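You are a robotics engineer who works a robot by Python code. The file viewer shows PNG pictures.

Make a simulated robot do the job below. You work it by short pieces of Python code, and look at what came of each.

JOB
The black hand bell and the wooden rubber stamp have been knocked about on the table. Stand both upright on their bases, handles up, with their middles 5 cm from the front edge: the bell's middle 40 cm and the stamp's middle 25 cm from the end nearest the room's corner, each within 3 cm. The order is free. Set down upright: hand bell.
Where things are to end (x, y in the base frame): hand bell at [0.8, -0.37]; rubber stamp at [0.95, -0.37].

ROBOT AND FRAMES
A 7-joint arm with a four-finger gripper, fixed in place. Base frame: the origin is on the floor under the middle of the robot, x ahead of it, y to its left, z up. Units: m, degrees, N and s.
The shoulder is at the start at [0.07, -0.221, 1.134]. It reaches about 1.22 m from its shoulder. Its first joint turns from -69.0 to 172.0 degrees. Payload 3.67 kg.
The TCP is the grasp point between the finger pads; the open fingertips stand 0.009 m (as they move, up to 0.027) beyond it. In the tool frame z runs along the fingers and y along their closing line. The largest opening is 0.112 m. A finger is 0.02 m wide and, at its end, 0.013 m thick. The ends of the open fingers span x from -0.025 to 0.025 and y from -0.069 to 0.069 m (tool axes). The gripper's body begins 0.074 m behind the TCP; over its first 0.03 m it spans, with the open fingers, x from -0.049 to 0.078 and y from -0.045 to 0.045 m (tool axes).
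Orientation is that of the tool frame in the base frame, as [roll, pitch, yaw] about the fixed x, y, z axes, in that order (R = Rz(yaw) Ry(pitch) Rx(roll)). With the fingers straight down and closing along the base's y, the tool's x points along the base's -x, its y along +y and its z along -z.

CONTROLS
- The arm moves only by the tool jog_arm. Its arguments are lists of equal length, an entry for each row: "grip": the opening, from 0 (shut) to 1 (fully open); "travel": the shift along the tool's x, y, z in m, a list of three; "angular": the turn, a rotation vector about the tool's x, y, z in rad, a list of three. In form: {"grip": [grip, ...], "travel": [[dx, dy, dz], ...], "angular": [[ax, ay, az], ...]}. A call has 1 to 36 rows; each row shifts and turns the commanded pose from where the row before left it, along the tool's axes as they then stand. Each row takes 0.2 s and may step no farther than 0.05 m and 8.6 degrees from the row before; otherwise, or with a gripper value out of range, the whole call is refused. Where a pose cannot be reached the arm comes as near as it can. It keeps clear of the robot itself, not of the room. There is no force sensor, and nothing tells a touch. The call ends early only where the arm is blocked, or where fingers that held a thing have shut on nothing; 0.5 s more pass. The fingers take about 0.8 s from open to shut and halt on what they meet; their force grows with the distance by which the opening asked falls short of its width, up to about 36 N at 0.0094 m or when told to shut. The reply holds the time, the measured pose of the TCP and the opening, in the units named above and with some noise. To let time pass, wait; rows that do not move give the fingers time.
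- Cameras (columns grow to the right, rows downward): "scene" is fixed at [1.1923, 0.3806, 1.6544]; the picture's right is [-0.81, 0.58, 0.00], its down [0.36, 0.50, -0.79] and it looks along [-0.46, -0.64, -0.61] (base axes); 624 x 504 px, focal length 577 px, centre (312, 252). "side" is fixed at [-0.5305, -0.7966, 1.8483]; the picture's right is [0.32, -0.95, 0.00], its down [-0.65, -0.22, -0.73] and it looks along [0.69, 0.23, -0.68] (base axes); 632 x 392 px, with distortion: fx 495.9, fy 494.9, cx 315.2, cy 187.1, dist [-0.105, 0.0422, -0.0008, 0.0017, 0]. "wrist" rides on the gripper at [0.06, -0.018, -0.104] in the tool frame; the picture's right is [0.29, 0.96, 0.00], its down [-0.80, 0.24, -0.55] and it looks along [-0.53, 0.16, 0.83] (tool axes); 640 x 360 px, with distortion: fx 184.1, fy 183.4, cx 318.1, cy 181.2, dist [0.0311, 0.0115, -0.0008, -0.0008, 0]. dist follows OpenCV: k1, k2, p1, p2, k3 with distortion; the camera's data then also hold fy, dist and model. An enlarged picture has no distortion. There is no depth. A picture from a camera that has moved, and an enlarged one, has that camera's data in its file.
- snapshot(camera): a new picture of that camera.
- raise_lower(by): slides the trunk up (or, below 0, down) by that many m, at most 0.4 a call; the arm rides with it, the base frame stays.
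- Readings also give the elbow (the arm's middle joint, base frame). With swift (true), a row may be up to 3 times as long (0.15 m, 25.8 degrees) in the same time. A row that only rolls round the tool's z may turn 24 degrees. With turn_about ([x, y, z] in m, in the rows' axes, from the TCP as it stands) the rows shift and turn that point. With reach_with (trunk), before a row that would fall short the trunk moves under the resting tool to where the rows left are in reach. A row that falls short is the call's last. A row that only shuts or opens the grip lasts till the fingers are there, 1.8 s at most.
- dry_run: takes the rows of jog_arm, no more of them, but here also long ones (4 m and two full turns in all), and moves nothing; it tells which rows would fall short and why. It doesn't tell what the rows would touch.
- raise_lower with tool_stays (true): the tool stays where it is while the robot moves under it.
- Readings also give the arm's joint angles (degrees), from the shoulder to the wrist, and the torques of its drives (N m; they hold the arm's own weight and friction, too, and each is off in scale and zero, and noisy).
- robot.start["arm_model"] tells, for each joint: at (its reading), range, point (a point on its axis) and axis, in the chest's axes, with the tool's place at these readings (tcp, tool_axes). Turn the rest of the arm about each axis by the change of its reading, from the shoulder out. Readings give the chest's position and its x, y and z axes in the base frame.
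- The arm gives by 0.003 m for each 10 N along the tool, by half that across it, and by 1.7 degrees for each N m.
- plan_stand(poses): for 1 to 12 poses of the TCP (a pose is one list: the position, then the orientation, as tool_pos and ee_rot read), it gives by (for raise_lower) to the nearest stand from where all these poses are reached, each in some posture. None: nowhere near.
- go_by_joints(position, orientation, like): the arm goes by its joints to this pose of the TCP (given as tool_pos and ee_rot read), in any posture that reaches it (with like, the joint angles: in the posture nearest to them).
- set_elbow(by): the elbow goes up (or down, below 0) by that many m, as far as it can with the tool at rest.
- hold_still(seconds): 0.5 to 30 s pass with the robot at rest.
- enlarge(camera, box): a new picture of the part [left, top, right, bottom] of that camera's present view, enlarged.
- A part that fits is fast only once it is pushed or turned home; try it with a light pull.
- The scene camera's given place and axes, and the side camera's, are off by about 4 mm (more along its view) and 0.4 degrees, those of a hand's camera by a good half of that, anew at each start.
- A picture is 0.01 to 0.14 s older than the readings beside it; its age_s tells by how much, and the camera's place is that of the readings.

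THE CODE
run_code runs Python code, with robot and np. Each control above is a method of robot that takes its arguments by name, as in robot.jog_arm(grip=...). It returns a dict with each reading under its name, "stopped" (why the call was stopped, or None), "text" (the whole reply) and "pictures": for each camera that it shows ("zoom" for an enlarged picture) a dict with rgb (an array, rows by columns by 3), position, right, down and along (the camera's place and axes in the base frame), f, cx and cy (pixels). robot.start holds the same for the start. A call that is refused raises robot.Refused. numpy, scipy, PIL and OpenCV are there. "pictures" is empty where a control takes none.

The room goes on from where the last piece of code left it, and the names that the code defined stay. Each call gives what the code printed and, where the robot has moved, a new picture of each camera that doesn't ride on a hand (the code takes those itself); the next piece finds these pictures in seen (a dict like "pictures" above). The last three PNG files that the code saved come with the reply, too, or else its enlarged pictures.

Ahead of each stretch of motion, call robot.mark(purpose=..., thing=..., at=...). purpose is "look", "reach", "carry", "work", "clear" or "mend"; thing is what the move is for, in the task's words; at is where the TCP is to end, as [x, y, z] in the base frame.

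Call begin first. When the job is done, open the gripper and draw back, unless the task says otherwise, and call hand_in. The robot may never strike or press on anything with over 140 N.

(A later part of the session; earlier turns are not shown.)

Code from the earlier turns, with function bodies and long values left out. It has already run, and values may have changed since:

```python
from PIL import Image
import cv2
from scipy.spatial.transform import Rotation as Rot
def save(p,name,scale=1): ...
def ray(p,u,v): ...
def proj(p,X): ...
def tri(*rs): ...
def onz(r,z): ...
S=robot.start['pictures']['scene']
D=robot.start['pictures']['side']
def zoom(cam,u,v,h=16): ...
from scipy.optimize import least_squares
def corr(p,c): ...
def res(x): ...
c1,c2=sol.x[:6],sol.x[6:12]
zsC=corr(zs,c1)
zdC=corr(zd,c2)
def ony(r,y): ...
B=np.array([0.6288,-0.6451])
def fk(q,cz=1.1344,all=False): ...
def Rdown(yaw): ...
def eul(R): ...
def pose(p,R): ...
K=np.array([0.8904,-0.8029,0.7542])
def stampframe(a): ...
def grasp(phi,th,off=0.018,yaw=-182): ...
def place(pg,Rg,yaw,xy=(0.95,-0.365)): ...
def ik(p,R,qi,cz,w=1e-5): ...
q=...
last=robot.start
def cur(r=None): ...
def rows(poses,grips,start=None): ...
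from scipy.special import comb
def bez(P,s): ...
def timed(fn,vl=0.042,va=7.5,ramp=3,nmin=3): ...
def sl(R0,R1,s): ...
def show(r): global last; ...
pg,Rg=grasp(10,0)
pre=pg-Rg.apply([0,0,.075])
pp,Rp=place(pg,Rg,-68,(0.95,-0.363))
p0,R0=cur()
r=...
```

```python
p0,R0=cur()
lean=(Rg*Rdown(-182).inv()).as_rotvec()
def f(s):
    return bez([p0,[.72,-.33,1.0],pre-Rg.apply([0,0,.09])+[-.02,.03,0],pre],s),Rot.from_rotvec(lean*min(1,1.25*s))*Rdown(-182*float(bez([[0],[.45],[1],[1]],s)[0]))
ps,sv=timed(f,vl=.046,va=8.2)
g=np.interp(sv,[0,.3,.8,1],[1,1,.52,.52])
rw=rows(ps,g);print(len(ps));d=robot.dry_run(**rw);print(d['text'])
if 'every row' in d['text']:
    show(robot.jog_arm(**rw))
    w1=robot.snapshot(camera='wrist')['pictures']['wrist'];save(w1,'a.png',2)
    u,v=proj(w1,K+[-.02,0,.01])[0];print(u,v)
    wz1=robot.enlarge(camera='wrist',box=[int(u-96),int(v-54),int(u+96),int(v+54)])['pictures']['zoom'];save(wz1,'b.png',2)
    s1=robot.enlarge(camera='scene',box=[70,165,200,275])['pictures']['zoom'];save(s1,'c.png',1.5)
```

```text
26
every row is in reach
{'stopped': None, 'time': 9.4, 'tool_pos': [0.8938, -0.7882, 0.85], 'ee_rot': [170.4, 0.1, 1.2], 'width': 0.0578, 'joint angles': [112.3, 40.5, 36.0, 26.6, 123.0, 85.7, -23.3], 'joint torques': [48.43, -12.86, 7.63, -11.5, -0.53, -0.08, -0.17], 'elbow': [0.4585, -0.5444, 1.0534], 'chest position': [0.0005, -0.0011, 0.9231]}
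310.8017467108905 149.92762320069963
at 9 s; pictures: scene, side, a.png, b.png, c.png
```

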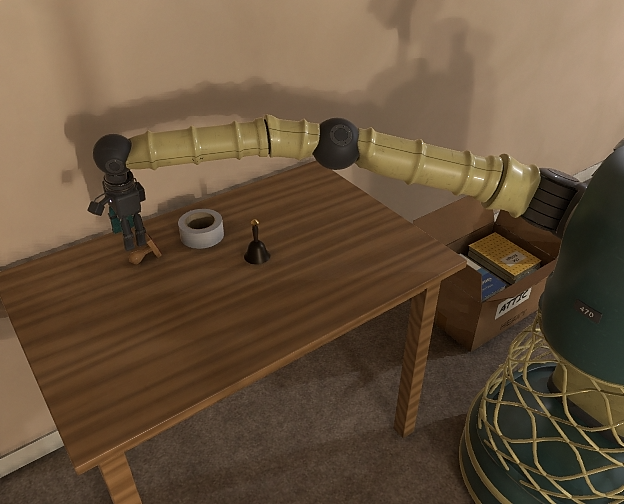

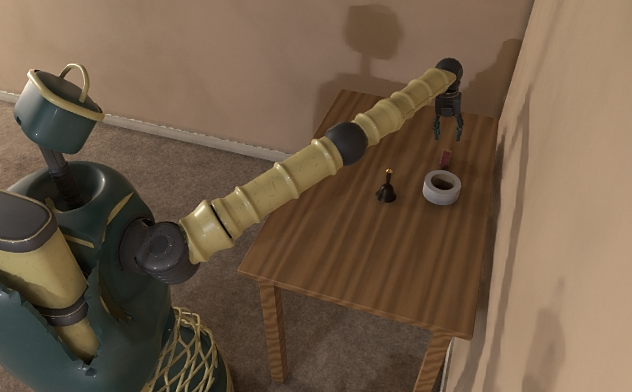

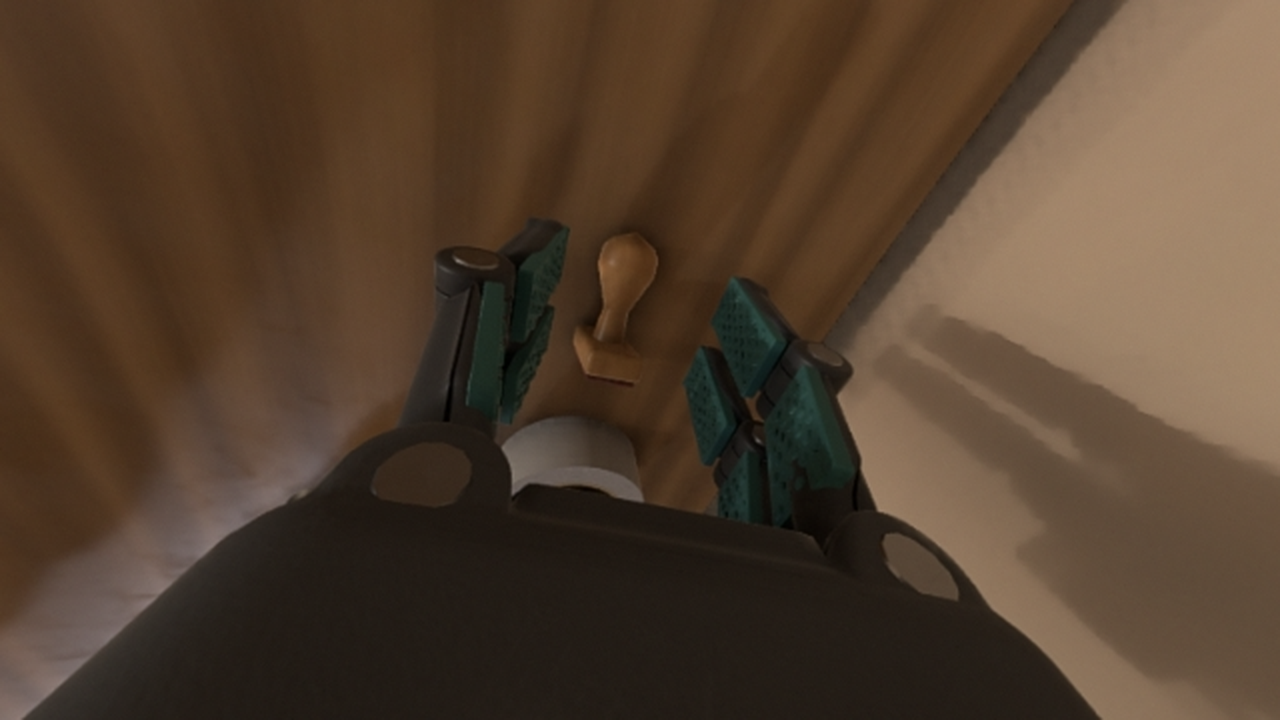

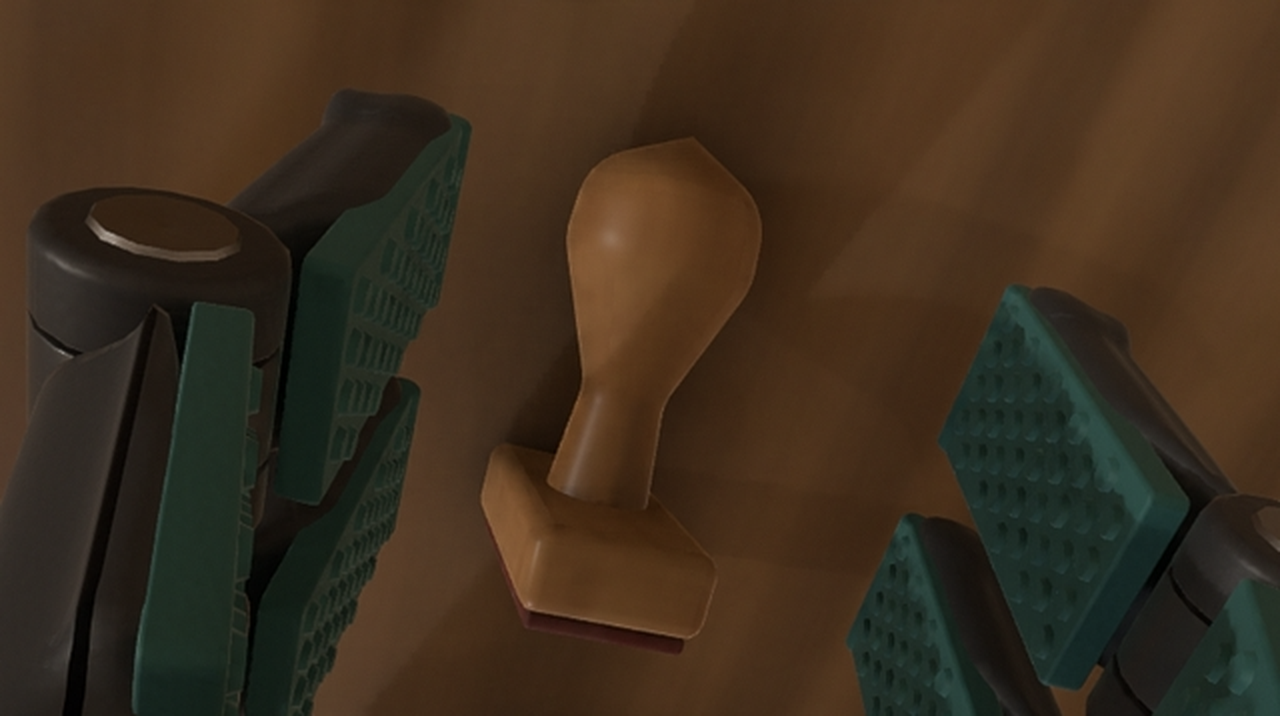

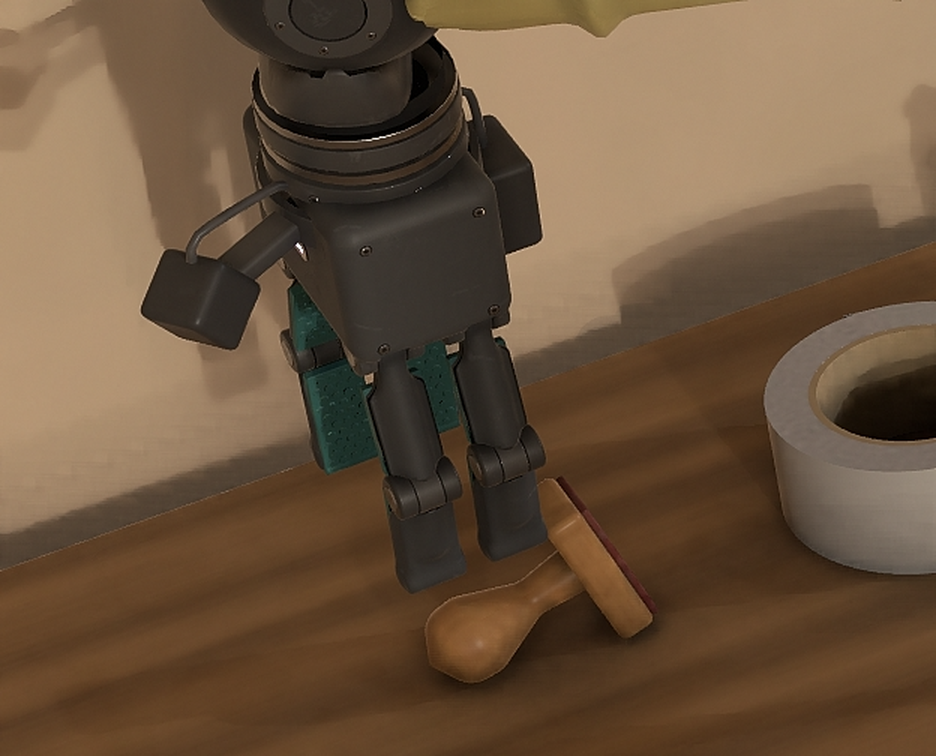

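```python
print('K proj',proj(wz1,K)*2,' rub',proj(wz1,[[0.8422,-0.7885,0.801],[0.8413,-0.8135,0.8011]])*2)
print(tri(ray(wz1,664/2,240/2),ray(zsC,320/1.5,514/1.5),ray(zdC,471/1.5,202/1.5)))
print('tip',tri(ray(wz1,693/2,138/2),ray(zsC,236/1.5,568/1.5)))
print('neck',tri(ray(wz1,624/2,393/2),ray(zsC,455/1.5,422/1.5)))
print(tri(ray(wz1,526/2,627/2),ray(zsC,579/1.5,230/1.5),ray(zdC,416/1.5,158/1.5)))
print(tri(ray(wz1,683/2,654/2),ray(zsC,524/1.5,156/1.5),ray(zdC,525/1.5,181/1.5)))
p,R=cur();w=last['width']
def intool(pic,u,v,y):
    o,d=ray(pic,u,v);o=R.inv().apply(o-p);d=R.inv().apply(d);return o+d*(y-o[1])/d[1]
for u,v in[(1008,287),(939,441),(906,516),(847,643),(1158,515),(1044,683)]:print(intool(wz1,u/2,v/2,w/2))
print(intool(corr(s1,c1),328/1.5,474/1.5,w/2))
d1=robot.enlarge(camera='side',box=[392,100,508,172])['pictures']['zoom']
im=cv2.resize(d1['rgb'],None,fx=2,fy=2,interpolation=cv2.INTER_CUBIC);im2=cv2.resize(wz1['rgb'],None,fx=2,fy=2,interpolation=cv2.INTER_CUBIC)
for sx in(-.025,-.005,.005,.025):
    for sy in(-1,1):
        X=p+R.apply([sx,sy*w/2,.0255])
        u,v=proj(corr(d1,c2),X)[0]*2;cv2.circle(im,(int(u),int(v)),2,(255,0,0),-1)
        u,v=proj(wz1,X)[0]*2;cv2.circle(im2,(int(u),int(v)),3,(255,0,0),-1)
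Image.fromarray(im).save('a.png');Image.fromarray(im2).save('b.png')
```

```text
K proj [[669.804  228.9219]]  rub [[530.7183 613.7535]
 [682.5718 642.1979]]
(array([ 0.8896, -0.8026,  0.755 ]), [0.001, 0.0009, 0.0003])
tip (array([ 0.9053, -0.8029,  0.7504]), [0.0006, 0.0006])
neck (array([ 0.8649, -0.8013,  0.764 ]), [0.0008, 0.0008])
(array([ 0.8414, -0.7882,  0.8018]), [0.001, 0.0011, 0.0002])
(array([ 0.8407, -0.8135,  0.8018]), [0.001, 0.001, 0.0001])
[0.0249 0.0289 0.0215]
[0.006  0.0289 0.0208]
[-0.0041  0.0289  0.0202]
[-0.0237  0.0289  0.0201]
[ 0.026   0.0289 -0.0273]
[ 0.0081  0.0289 -0.0256]
[0.0259 0.0289 0.0231]
at 9 s; pictures: a.png, b.png
```

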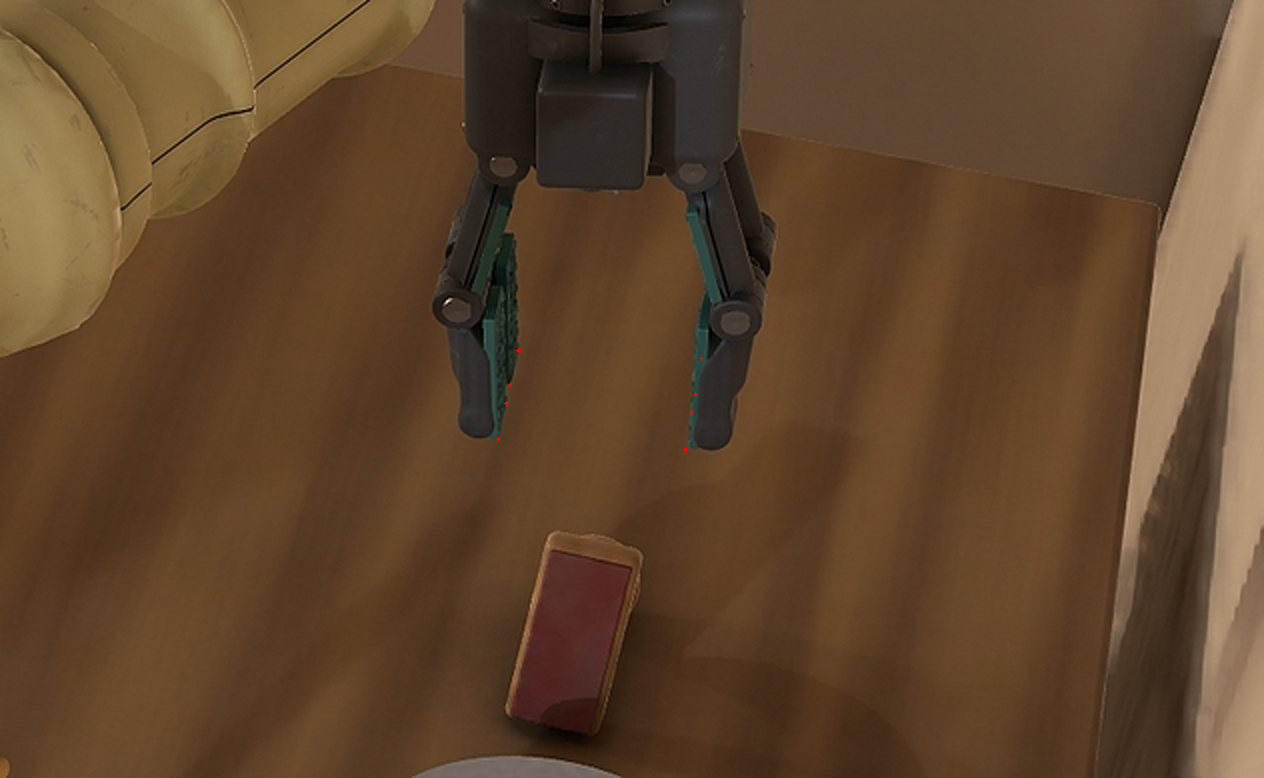

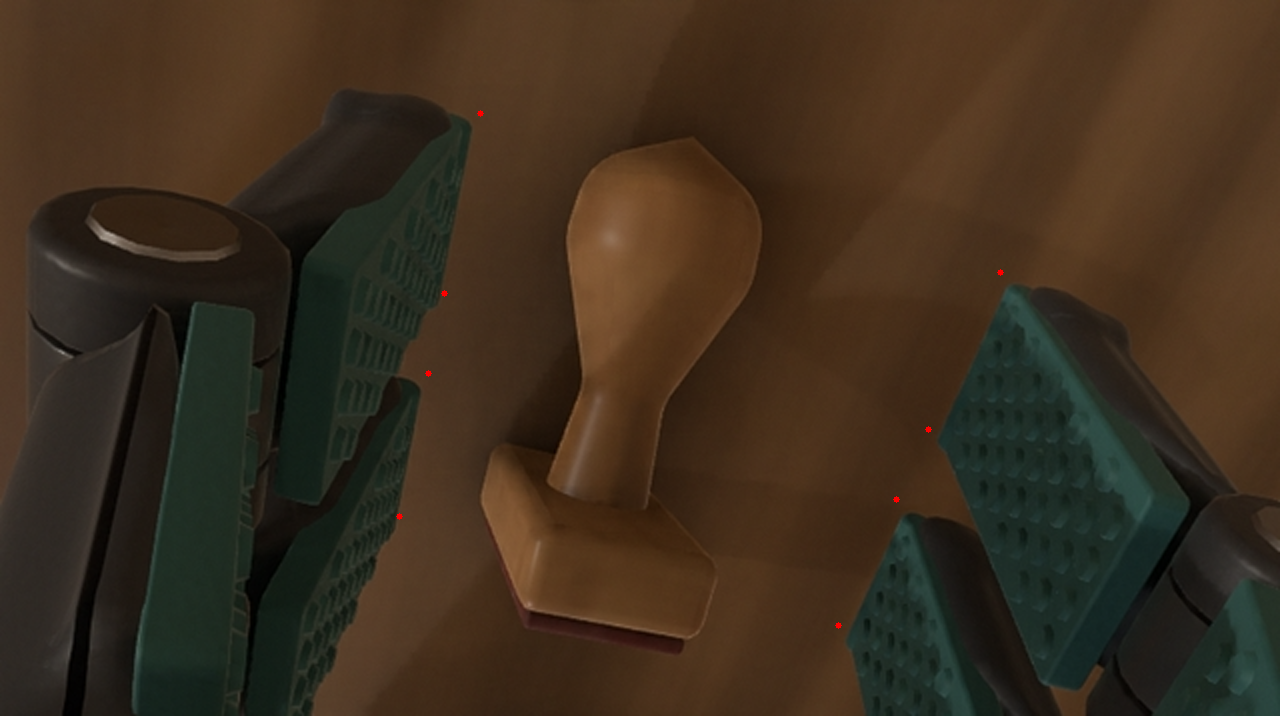

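```python
K=np.array([0.8896,-0.8027,0.7547]);Bs=np.array([0.8322,-0.8005,0.7742]);a=(K-Bs)/np.linalg.norm(K-Bs);Rs=stampframe(a)
pg,Rg=grasp(10,0,off=0.0172)
p0,R0=cur()
ps,sv=timed(lambda s:(p0+(pg-p0)*s,sl(R0,Rg,s)),vl=.02)
robot.mark(purpose='reach',thing='rubber stamp',at=[float(v) for v in pg])
show(robot.jog_arm(**rows(ps,np.interp(sv,[0,1],[.52,.43]))));print(pg,eul(Rg))
def look3(X,hs=45,hd=32,hw=70):
    out={}
    u,v=proj(corr(S,c1),X)[0];out['s']=corr(zoom('scene',u,v,hs),c1)
    u,v=proj(corr(D,c2),X)[0];out['d']=corr(zoom('side',u,v,hd),c2)
    ww=robot.snapshot(camera='wrist')['pictures']['wrist'];u,v=proj(ww,X)[0];u=np.clip(u,hw*16/9,640-hw*16/9);v=np.clip(v,hw,360-hw)
    out['w']=robot.enlarge(camera='wrist',box=[int(u-hw*16/9),int(v-hw),int(u+hw*16/9),int(v+hw)])['pictures']['zoom']
    save(out['s'],'a.png',1.5);save(out['d'],'b.png',1.5);save(out['w'],'c.png',1.5)
    return out
L1=look3(K+[-.015,0,.015])
```

```text
{'stopped': None, 'time': 11.0, 'tool_pos': [0.8866, -0.8029, 0.7724], 'ee_rot': [170.5, 0.5, 1.2], 'width': 0.0482, 'joint angles': [109.4, 43.6, 36.5, 31.7, 122.2, 79.8, -21.2], 'joint torques': [46.56, -10.98, 7.86, -11.31, -0.37, -0.04, -0.16], 'elbow': [0.4496, -0.5647, 1.0245], 'chest position': [0.0004, -0.001, 0.9232]}
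[ 0.8896 -0.7999  0.7717] [170.5366   0.297    1.1973]
at 11 s; pictures: scene, side, a.png, b.png, c.png
```

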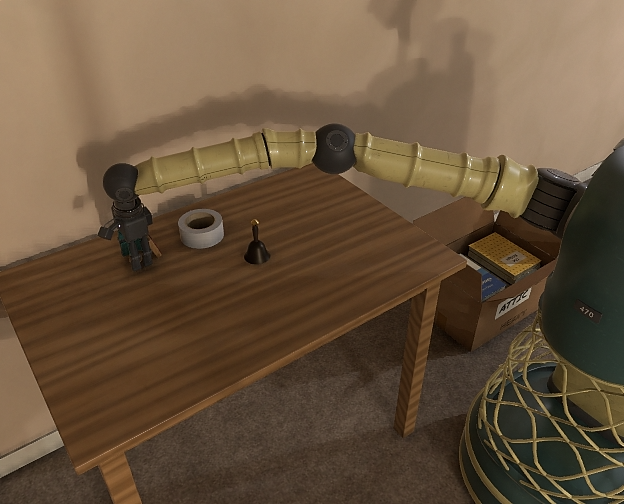

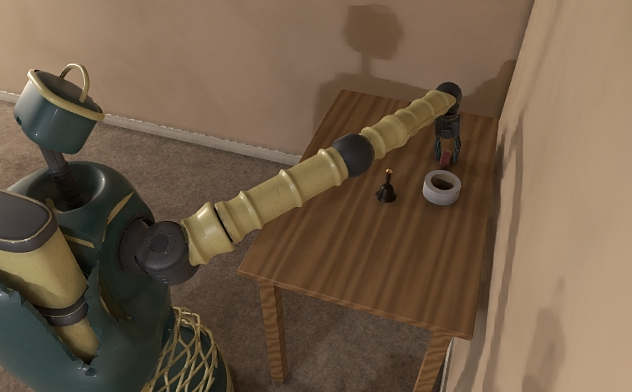

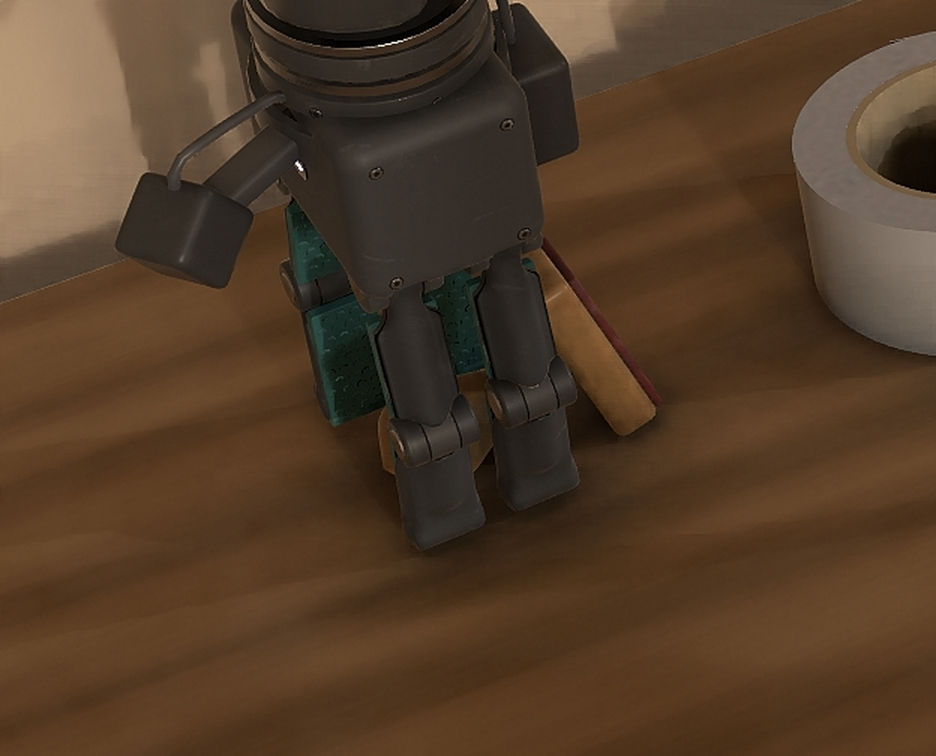

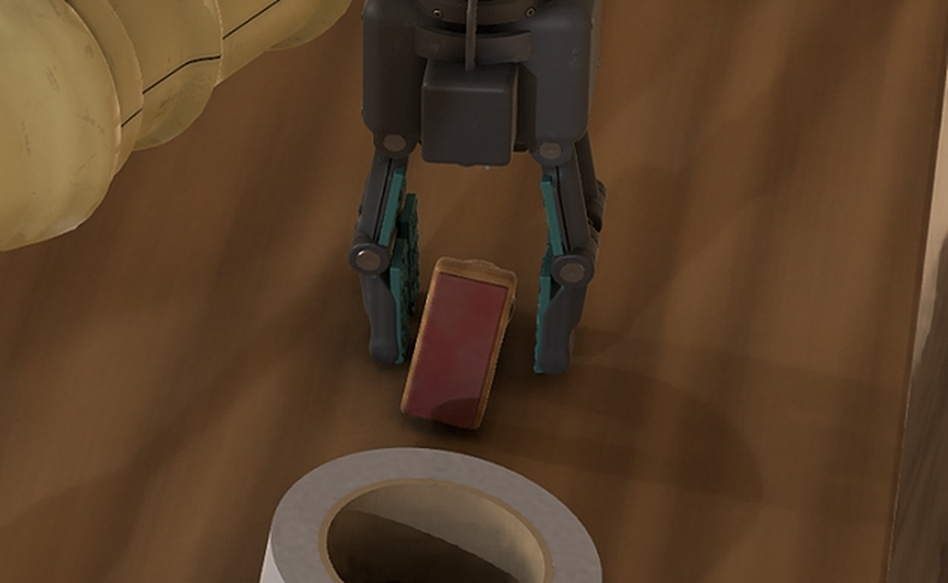

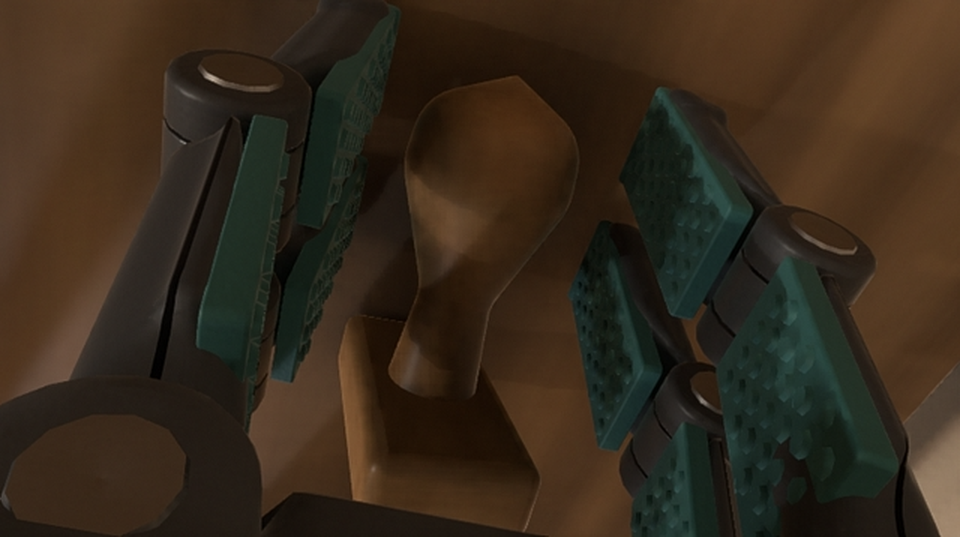

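```python
W0=robot.start['pictures']['wrist']
def camR(pic): return np.stack([pic['right'],pic['down'],pic['along']],1)
ps_,Rs_=cur(robot.start)
camoff=Rs_.inv().apply(W0['position']-ps_);camrot=Rs_.inv()*Rot.from_matrix(camR(W0))
def toolfrom(pic):
    R=Rot.from_matrix(camR(pic))*camrot.inv();return pic['position']-R.apply(camoff),R
print(camoff)
for pic in (w1,wz1,L1['w']): 
    p,R=toolfrom(pic);print(p,eul(R))
for i in range(3):
    r=robot.snapshot(camera='wrist');p,R=toolfrom(r['pictures']['wrist']);print(p,eul(R),r['text'])
print('fk',fk(np.array(last['joint angles']),0.9232)[0],fk(np.array([112.3, 40.5, 36.0, 26.6, 123.0, 85.7, -23.3]),0.9231)[0])
print(proj(L1['w'],K)*1.5)
Kx=tri(ray(L1['w'],491/1.5,163/1.5),ray(wz1,664/2,240/2),ray(zsC,320/1.5,514/1.5),ray(zdC,471/1.5,202/1.5));print(Kx)
p,R=cur();print(R.inv().apply(Kx[0]-p))
print(intool(L1['s'],333/1.5,427/1.5,last['width']/2))
```

```text
[ 0.0602 -0.0187 -0.1033]
[ 0.8938 -0.7898  0.8512] [170.3016   0.1952   1.2235]
[ 0.8938 -0.7898  0.8512] [170.3016   0.1952   1.2235]
[ 0.8845 -0.8038  0.7721] [170.3956   0.463    1.1069]
[ 0.8845 -0.8038  0.7721] [170.3956   0.463    1.1069] taken
[ 0.8845 -0.8038  0.7721] [170.3956   0.463    1.1069] taken
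[ 0.8845 -0.8038  0.7721] [170.3956   0.463    1.1069] taken
fk [ 0.8856 -0.8015  0.7729] [ 0.8941 -0.7886  0.8517]
[[491.571  159.0336]]
(array([ 0.8895, -0.8026,  0.7552]), [0.0004, 0.0008, 0.0011, 0.0003])
[ 0.0031 -0.0031  0.0169]
[0.0244 0.0241 0.0261]
at 11 s; pictures: none, as the robot has not moved
```

```python
show(robot.jog_arm(grip=[.39,.33,0],travel=[[.002,-.0018,0],[.001,-.0007,0],[0,0,0]],angular=[[0,0,0]]*3))
L2=look3(K+[-.015,0,.015])
```

```text
{'stopped': None, 'time': 12.0, 'tool_pos': [0.888, -0.7978, 0.7713], 'ee_rot': [170.6, 0.6, 1.2], 'width': 0.0284, 'joint angles': [108.6, 43.0, 36.9, 30.5, 122.5, 80.2, -21.5], 'joint torques': [46.41, -11.73, 7.62, -10.99, -0.23, -0.14, -0.3], 'elbow': [0.4548, -0.562, 1.0219], 'chest position': [0.0003, -0.001, 0.9232]}
at 12 s; pictures: scene, side, a.png, b.png, c.png
```

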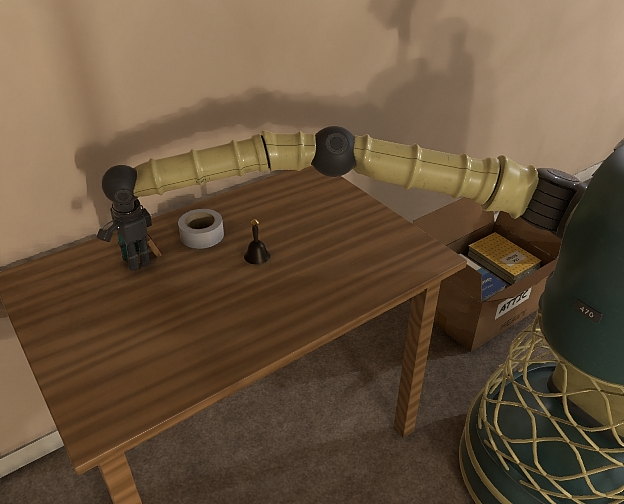

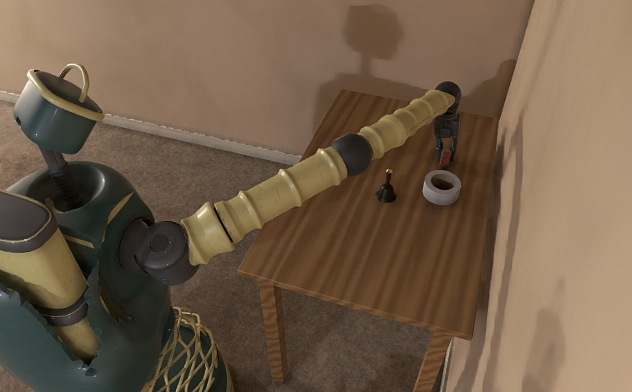

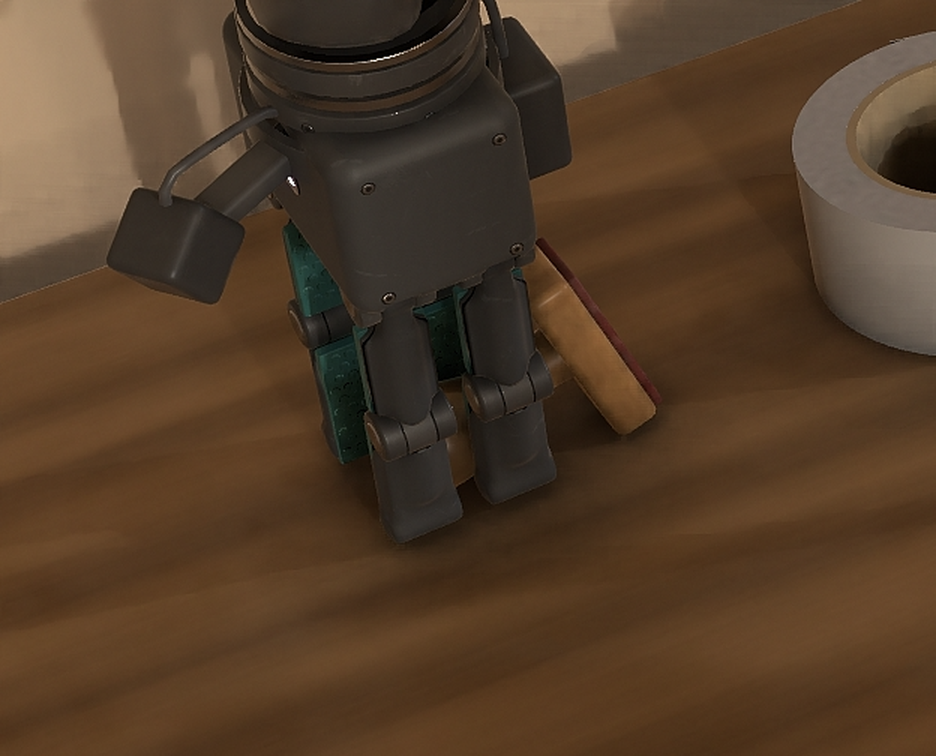

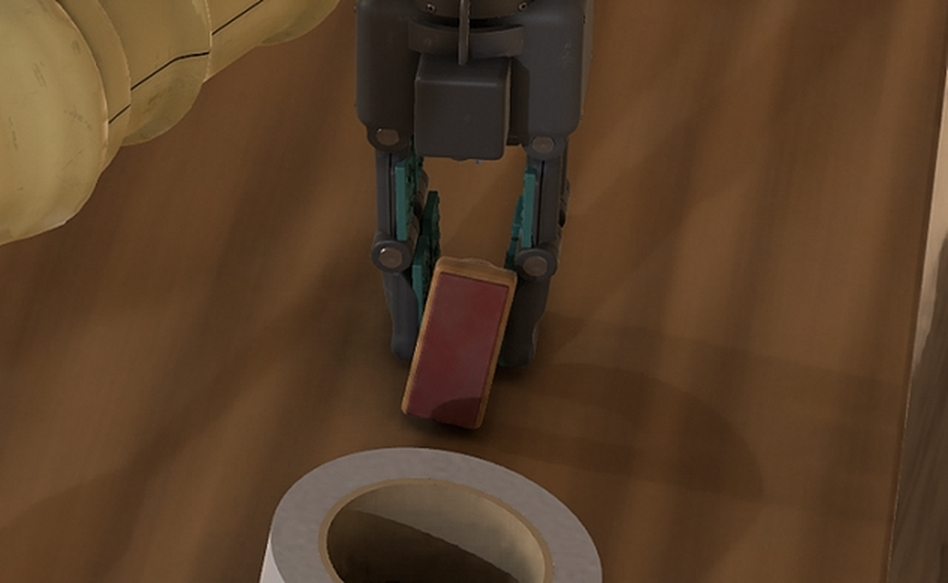

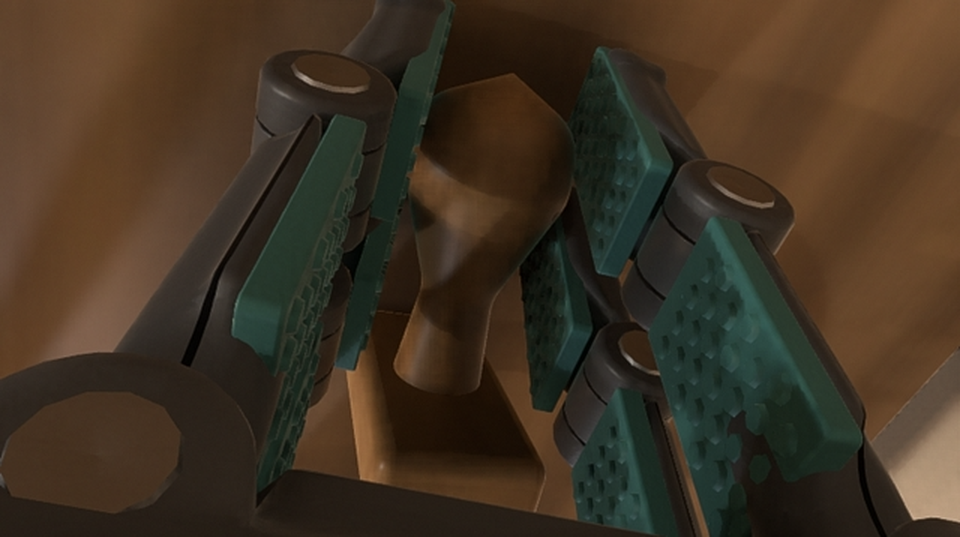

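```python
H=0.7385
pG,RG_=cur();pG=(pG+toolfrom(L2['w'])[0])/2;print(pG)
pp,Rp=place(pG,RG_,-68,(0.95,-0.363))
p0,R0=cur()
hov=pp+[0,0,.055]
def smooth(s): s=np.clip(s,0,1);return s*s*(3-2*s)
def f(s):
    return bez([p0,p0+[-.02,.025,.13],[.88,-.62,.97],hov+[-.01,0,.12],hov],s),sl(R0,Rp,smooth((s-.08)/.87))
ps,sv=timed(f,vl=.04,va=7)
print(len(ps),np.degrees((R0.inv()*Rp).magnitude()))
def box(x,y,z): return np.array([[i,j,k] for i in np.linspace(*x,7) for j in np.linspace(*y,7) for k in np.linspace(*z,12)])
GP=np.vstack([box((-.026,.026),(-.05,.05),(-.074,.027)),box((-.049,.078),(-.045,.045),(-.135,-.074)),box((-.05,.05),(-.05,.05),(-.27,-.135))])
def dtable(X):
    lo=np.array([.2,-.97,H-.1]);hi=np.array([1.2,-.32,H]);return np.linalg.norm(np.maximum(0,np.maximum(lo-X,X-hi)),axis=-1).min()
def sim(ps,obst=[np.r_[B,.854]]):
    q=np.array(last['joint angles']);cz=last['chest position'][2]
    for p,R in ps:
        q,e=ik(p,R,q,cz);pts=fk(q,cz,True)[2];seg=np.vstack([np.linspace(pts[1],pts[3],20),np.linspace(pts[3],pts[5],20)])
        print(p,q.round(),round(e,4),'hand-table %.3f arm-table %.3f'%(dtable(p+R.apply(GP)),dtable(seg)),'arm-obst',[round(float(np.linalg.norm(seg-o,axis=1).min()),3) for o in obst])
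sim(ps+[(pp,Rp)])
rw=rows(ps,0);print(robot.dry_run(**rows(ps+[(pp,Rp)],0))['text'])
```

```text
[ 0.8885 -0.7994  0.7714]
23 121.44493870067565
[ 0.8867 -0.7958  0.7803] [110.  43.  37.  32. 122.  80. -21.] 0.0 hand-table 0.007 arm-table 0.215 arm-obst [0.163]
[ 0.8839 -0.7889  0.8016] [113.  44.  36.  34. 121.  81. -20.] 0.0 hand-table 0.028 arm-table 0.218 arm-obst [0.181]
[ 0.8809 -0.7718  0.8329] [117.  45.  35.  40. 120.  81. -16.] 0.0 hand-table 0.059 arm-table 0.225 arm-obst [0.21]
[ 0.8799 -0.7457  0.8624] [125.  46.  32.  50. 115.  77.  -6.] 0.0 hand-table 0.084 arm-table 0.232 arm-obst [0.24]
[ 0.8807 -0.7208  0.8818] [130.  47.  30.  59. 110.  72.   4.] 0.0 hand-table 0.099 arm-table 0.237 arm-obst [0.258]
[ 0.8822 -0.698   0.8954] [134.  47.  28.  67. 104.  68.  15.] 0.0 hand-table 0.109 arm-table 0.239 arm-obst [0.269]
[ 0.8842 -0.676   0.906 ] [138.  46.  25.  73.  98.  64.  25.] 0.0 hand-table 0.116 arm-table 0.242 arm-obst [0.277]
[ 0.8865 -0.6544  0.9145] [140.  45.  23.  78.  91.  62.  36.] 0.0 hand-table 0.123 arm-table 0.243 arm-obst [0.285]
[ 0.8891 -0.6329  0.9214] [141.  43.  22.  82.  84.  61.  48.] 0.0 hand-table 0.128 arm-table 0.244 arm-obst [0.293]
[ 0.892  -0.6114  0.9269] [142.  41.  21.  86.  77.  61.  59.] 0.0 hand-table 0.133 arm-table 0.245 arm-obst [0.301]
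[ 0.8951 -0.5899  0.9312] [142.  38.  20.  89.  71.  63.  70.] 0.0 hand-table 0.137 arm-table 0.245 arm-obst [0.311]
[ 0.8985 -0.5681  0.9344] [141.  36.  20.  91.  65.  66.  80.] 0.0 hand-table 0.142 arm-table 0.245 arm-obst [0.322]
[ 0.9021 -0.5461  0.9366] [139.  33.  20.  92.  61.  70.  89.] 0.0 hand-table 0.146 arm-table 0.246 arm-obst [0.335]
[ 0.9059 -0.5237  0.9376] [138.  30.  20.  93.  57.  75.  97.] 0.0 hand-table 0.150 arm-table 0.246 arm-obst [0.348]
[ 0.91   -0.501   0.9374] [135.  27.  20.  92.  55.  80. 104.] 0.0 hand-table 0.152 arm-table 0.240 arm-obst [0.362]
[ 0.9144 -0.4777  0.9359] [133.  23.  20.  91.  53.  86. 110.] 0.0 hand-table 0.144 arm-table 0.220 arm-obst [0.377]
[ 0.9192 -0.4537  0.9326] [130.  20.  20.  90.  53.  91. 116.] 0.0 hand-table 0.132 arm-table 0.204 arm-obst [0.392]
[ 0.9244 -0.4287  0.9269] [127.  17.  20.  87.  53.  97. 121.] 0.0 hand-table 0.119 arm-table 0.191 arm-obst [0.407]
[ 0.9304 -0.4021  0.9174] [123.  13.  20.  83.  53. 103. 125.] 0.0 hand-table 0.107 arm-table 0.184 arm-obst [0.421]
[ 0.9378 -0.3724  0.8991] [119.  10.  20.  78.  53. 108. 128.] 0.0 hand-table 0.088 arm-table 0.183 arm-obst [0.433]
[ 0.944  -0.3527  0.8733] [115.   8.  20.  74.  54. 111. 130.] 0.0 hand-table 0.065 arm-table 0.184 arm-obst [0.437]
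[ 0.9466 -0.3478  0.8543] [113.   7.  20.  73.  54. 111. 131.] 0.0 hand-table 0.049 arm-table 0.181 arm-obst [0.435]
[ 0.9472 -0.3475  0.8477] [113.   7.  20.  73.  54. 111. 131.] 0.0 hand-table 0.043 arm-table 0.179 arm-obst [0.434]
[ 0.9472 -0.3475  0.7927] [108.   7.  20.  70.  54. 112. 133.] 0.0 hand-table 0.013 arm-table 0.160 arm-obst [0.42]
every row is in reach
at 12 s; pictures: scene, side
```

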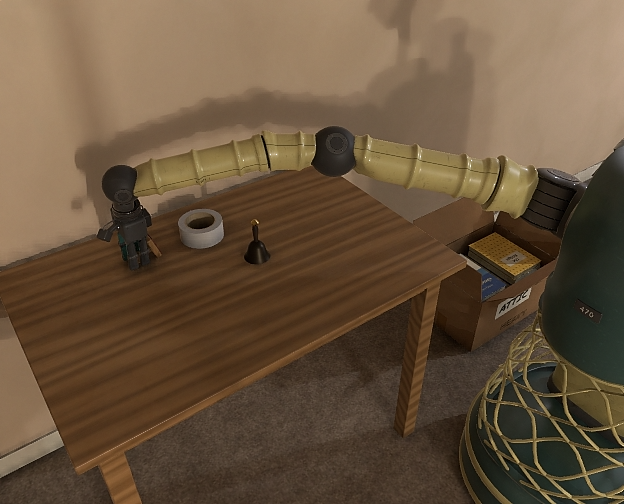

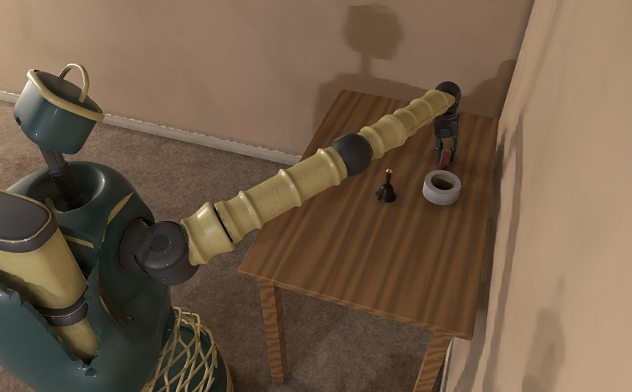

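```python
robot.mark(purpose='carry',thing='rubber stamp',at=[float(v) for v in pp])
show(robot.jog_arm(**rw));print(hov,eul(Rp))
p,R=cur();Kt=RG_.inv().apply(K-pG)
L3=look3(p+R.apply(Kt)+[0,0.01,-.03],hs=55)
```

```text
{'stopped': None, 'time': 17.8, 'tool_pos': [0.9455, -0.3472, 0.8464], 'ee_rot': [1.4, -71.5, 100.9], 'width': 0.0284, 'joint angles': [114.9, -2.3, 6.2, 73.2, 68.7, 102.1, 136.5], 'joint torques': [55.43, 1.21, 1.38, -13.14, -1.27, 1.25, -0.17], 'elbow': [0.5543, -0.1964, 1.1072], 'chest position': [-0.0003, -0.0013, 0.9248]}
[ 0.9472 -0.3475  0.8477] [  0.8036 -71.5459 101.2184]
at 18 s; pictures: scene, side, a.png, b.png, c.png
```

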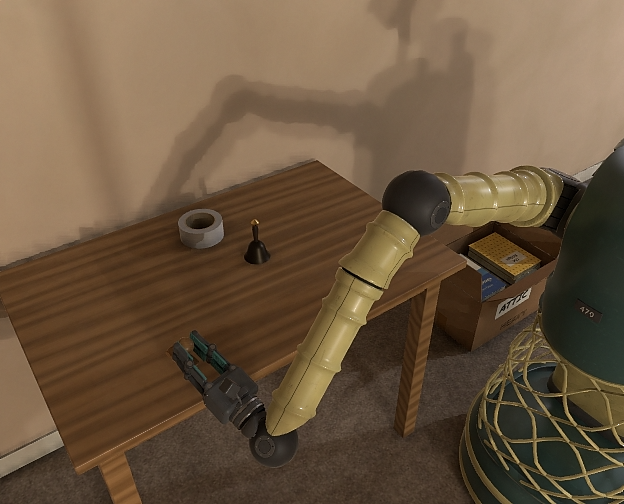

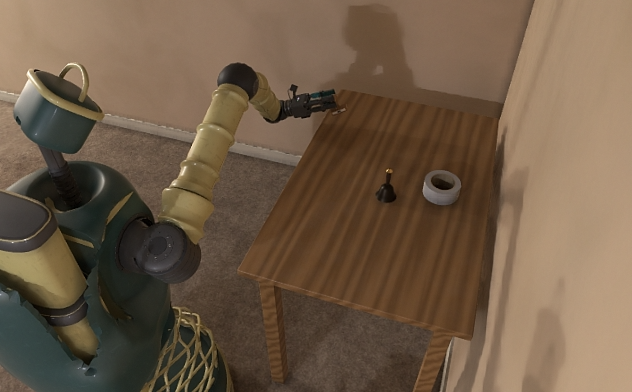

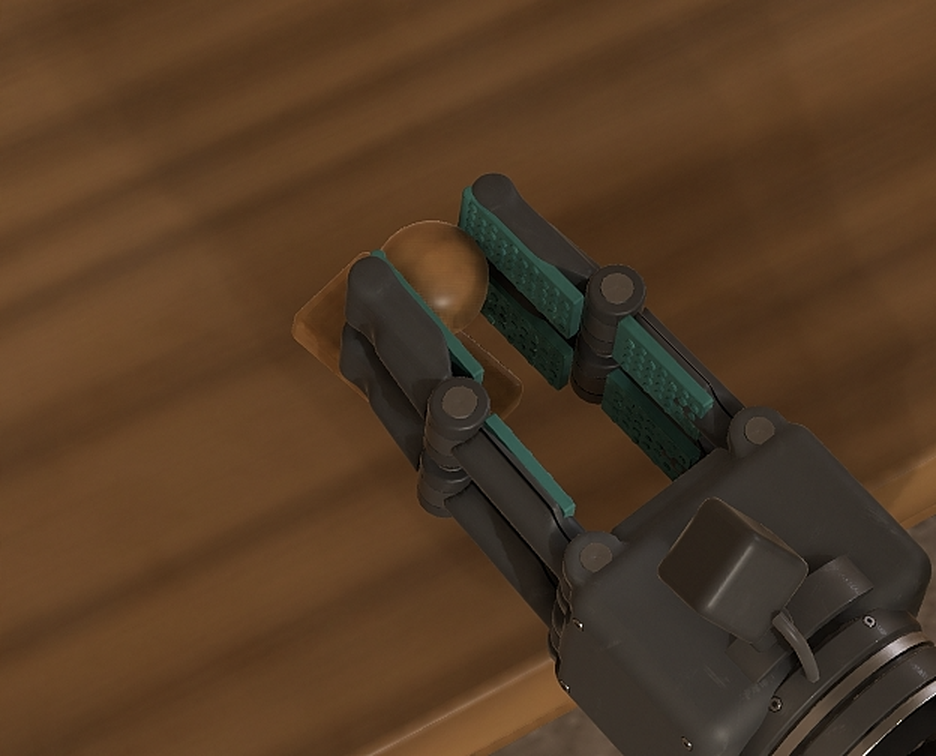

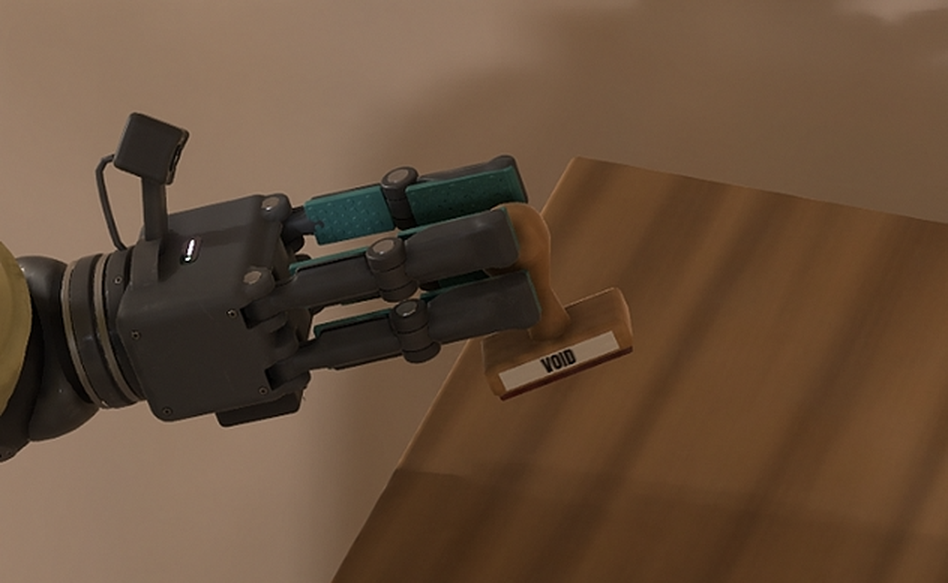

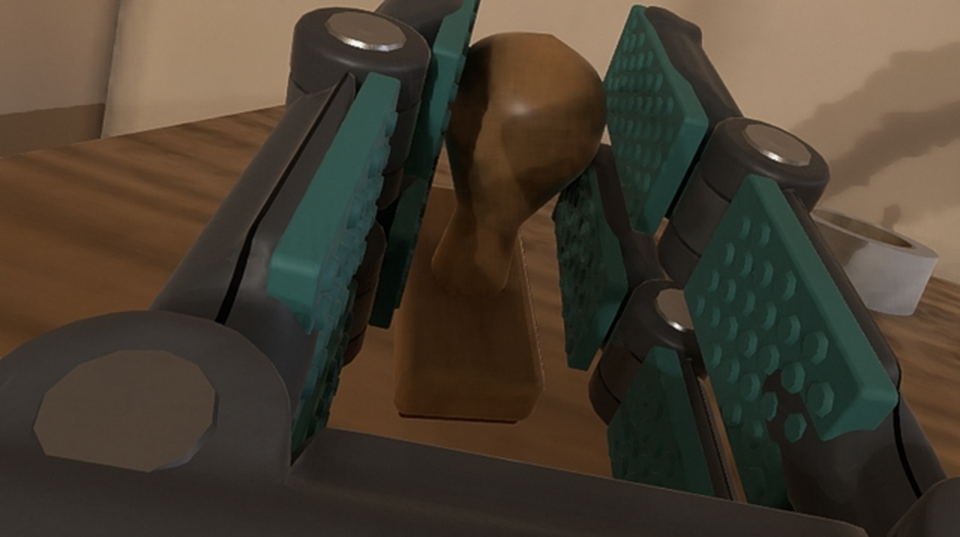

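```python
p,R=cur();p=(p+toolfrom(L3['w'])[0])/2
Rs_now=R*RG_.inv()*Rs;K_now=p+R.apply(Kt)
print(Rs_now.as_matrix(),K_now)
def wire(pic,Kc,Rr,sc=1.5,col=(255,255,0)):
    im=cv2.resize(pic['rgb'],None,fx=sc,fy=sc,interpolation=cv2.INTER_CUBIC);im=np.clip(im*1.5,0,255).astype(np.uint8)
    for (l,w_,h) in[(.0288,.0125,0),(.0305,.0147,.016)]:
        X=Kc+Rr.apply(np.array([[l,w_,h],[l,-w_,h],[-l,-w_,h],[-l,w_,h]])-[0,0,.0606])
        cv2.polylines(im,[np.int32(proj(pic,X)*sc)],True,col,1)
    for h in(.016,.034,.0606,.077):
        u,v=proj(pic,Kc+Rr.apply([0,0,h-.0606]))[0]*sc;cv2.circle(im,(int(u),int(v)),3,col,-1)
    return im
sg=np.sign(Rs_now.as_matrix()[1,0]) # +l toward +y ?
sw=np.sign(Rs_now.as_matrix()[0,1])
obs=[('d',[sg*.0288,-sw*.0125,0],501,401),('d',[-sg*.0288,-sw*.0125,0],633,351),
('w',[sg*.0288,sw*.0125,0],399,416),('w',[sg*.0288,-sw*.0125,0],518,422),('w',[0,0,.0606],525,112),('s',[0,0,.0606],432,277),
('s',[-sg*.030,sw*.014,.0155],293,322),('s',[sg*.030,-sw*.014,.0155],521,385),('d',[-sg*.030,sw*.014,.0155],617,288)]
def rf(x):
    Rr=Rot.from_rotvec(x[3:])*Rs_now;Kc=K_now+x[:3];r=[]
    for c,X,u,v in obs:
        Xw=Kc+Rr.apply(np.array(X)-[0,0,.0606]);pic=L3[c]
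        r.append((proj(pic,Xw)[0]-np.array([u,v])/1.5)/pic['f']*((Xw-pic['position'])@pic['along'])*1000)
    return np.concatenate(r)
so=least_squares(rf,np.zeros(6));print(so.x[:3],np.degrees(so.x[3:]),so.fun.round(1))
Rfit=Rot.from_rotvec(so.x[3:])*Rs_now;Kfit=K_now+so.x[:3]
print(Rfit.as_matrix(),'axis in tool',R.inv().apply(Rfit.apply([0,0,1])),np.degrees(R.inv().apply(so.x[3:])))
for c,n in zip('sdw','abc'):Image.fromarray(wire(L3[c],Kfit,Rfit)).save(n+'.png')
```

```text
[[ 0.3786  0.9256  0.0031]
 [-0.9256  0.3786  0.0014]
 [ 0.0002 -0.0034  1.    ]] [ 0.9475 -0.3623  0.8526]
[ 0.002  -0.0042  0.0001] [-21.0203  -6.0035   0.9619] [ 0.4  0.3  0.2  0.5  0.3 -0.5 -1.1 -0.6  0.2 -0.3 -0.4  0.5  0.5  0.2  1.1 -0.1 -0.3 -0.2]
[[ 0.3741  0.9217 -0.1022]
 [-0.8504  0.3849  0.3586]
 [ 0.3699 -0.0472  0.9279]] axis in tool [ 0.9978  0.0312 -0.0586] [ 0.3029 21.8218  1.5937]
at 18 s; pictures: a.png, b.png, c.png
```

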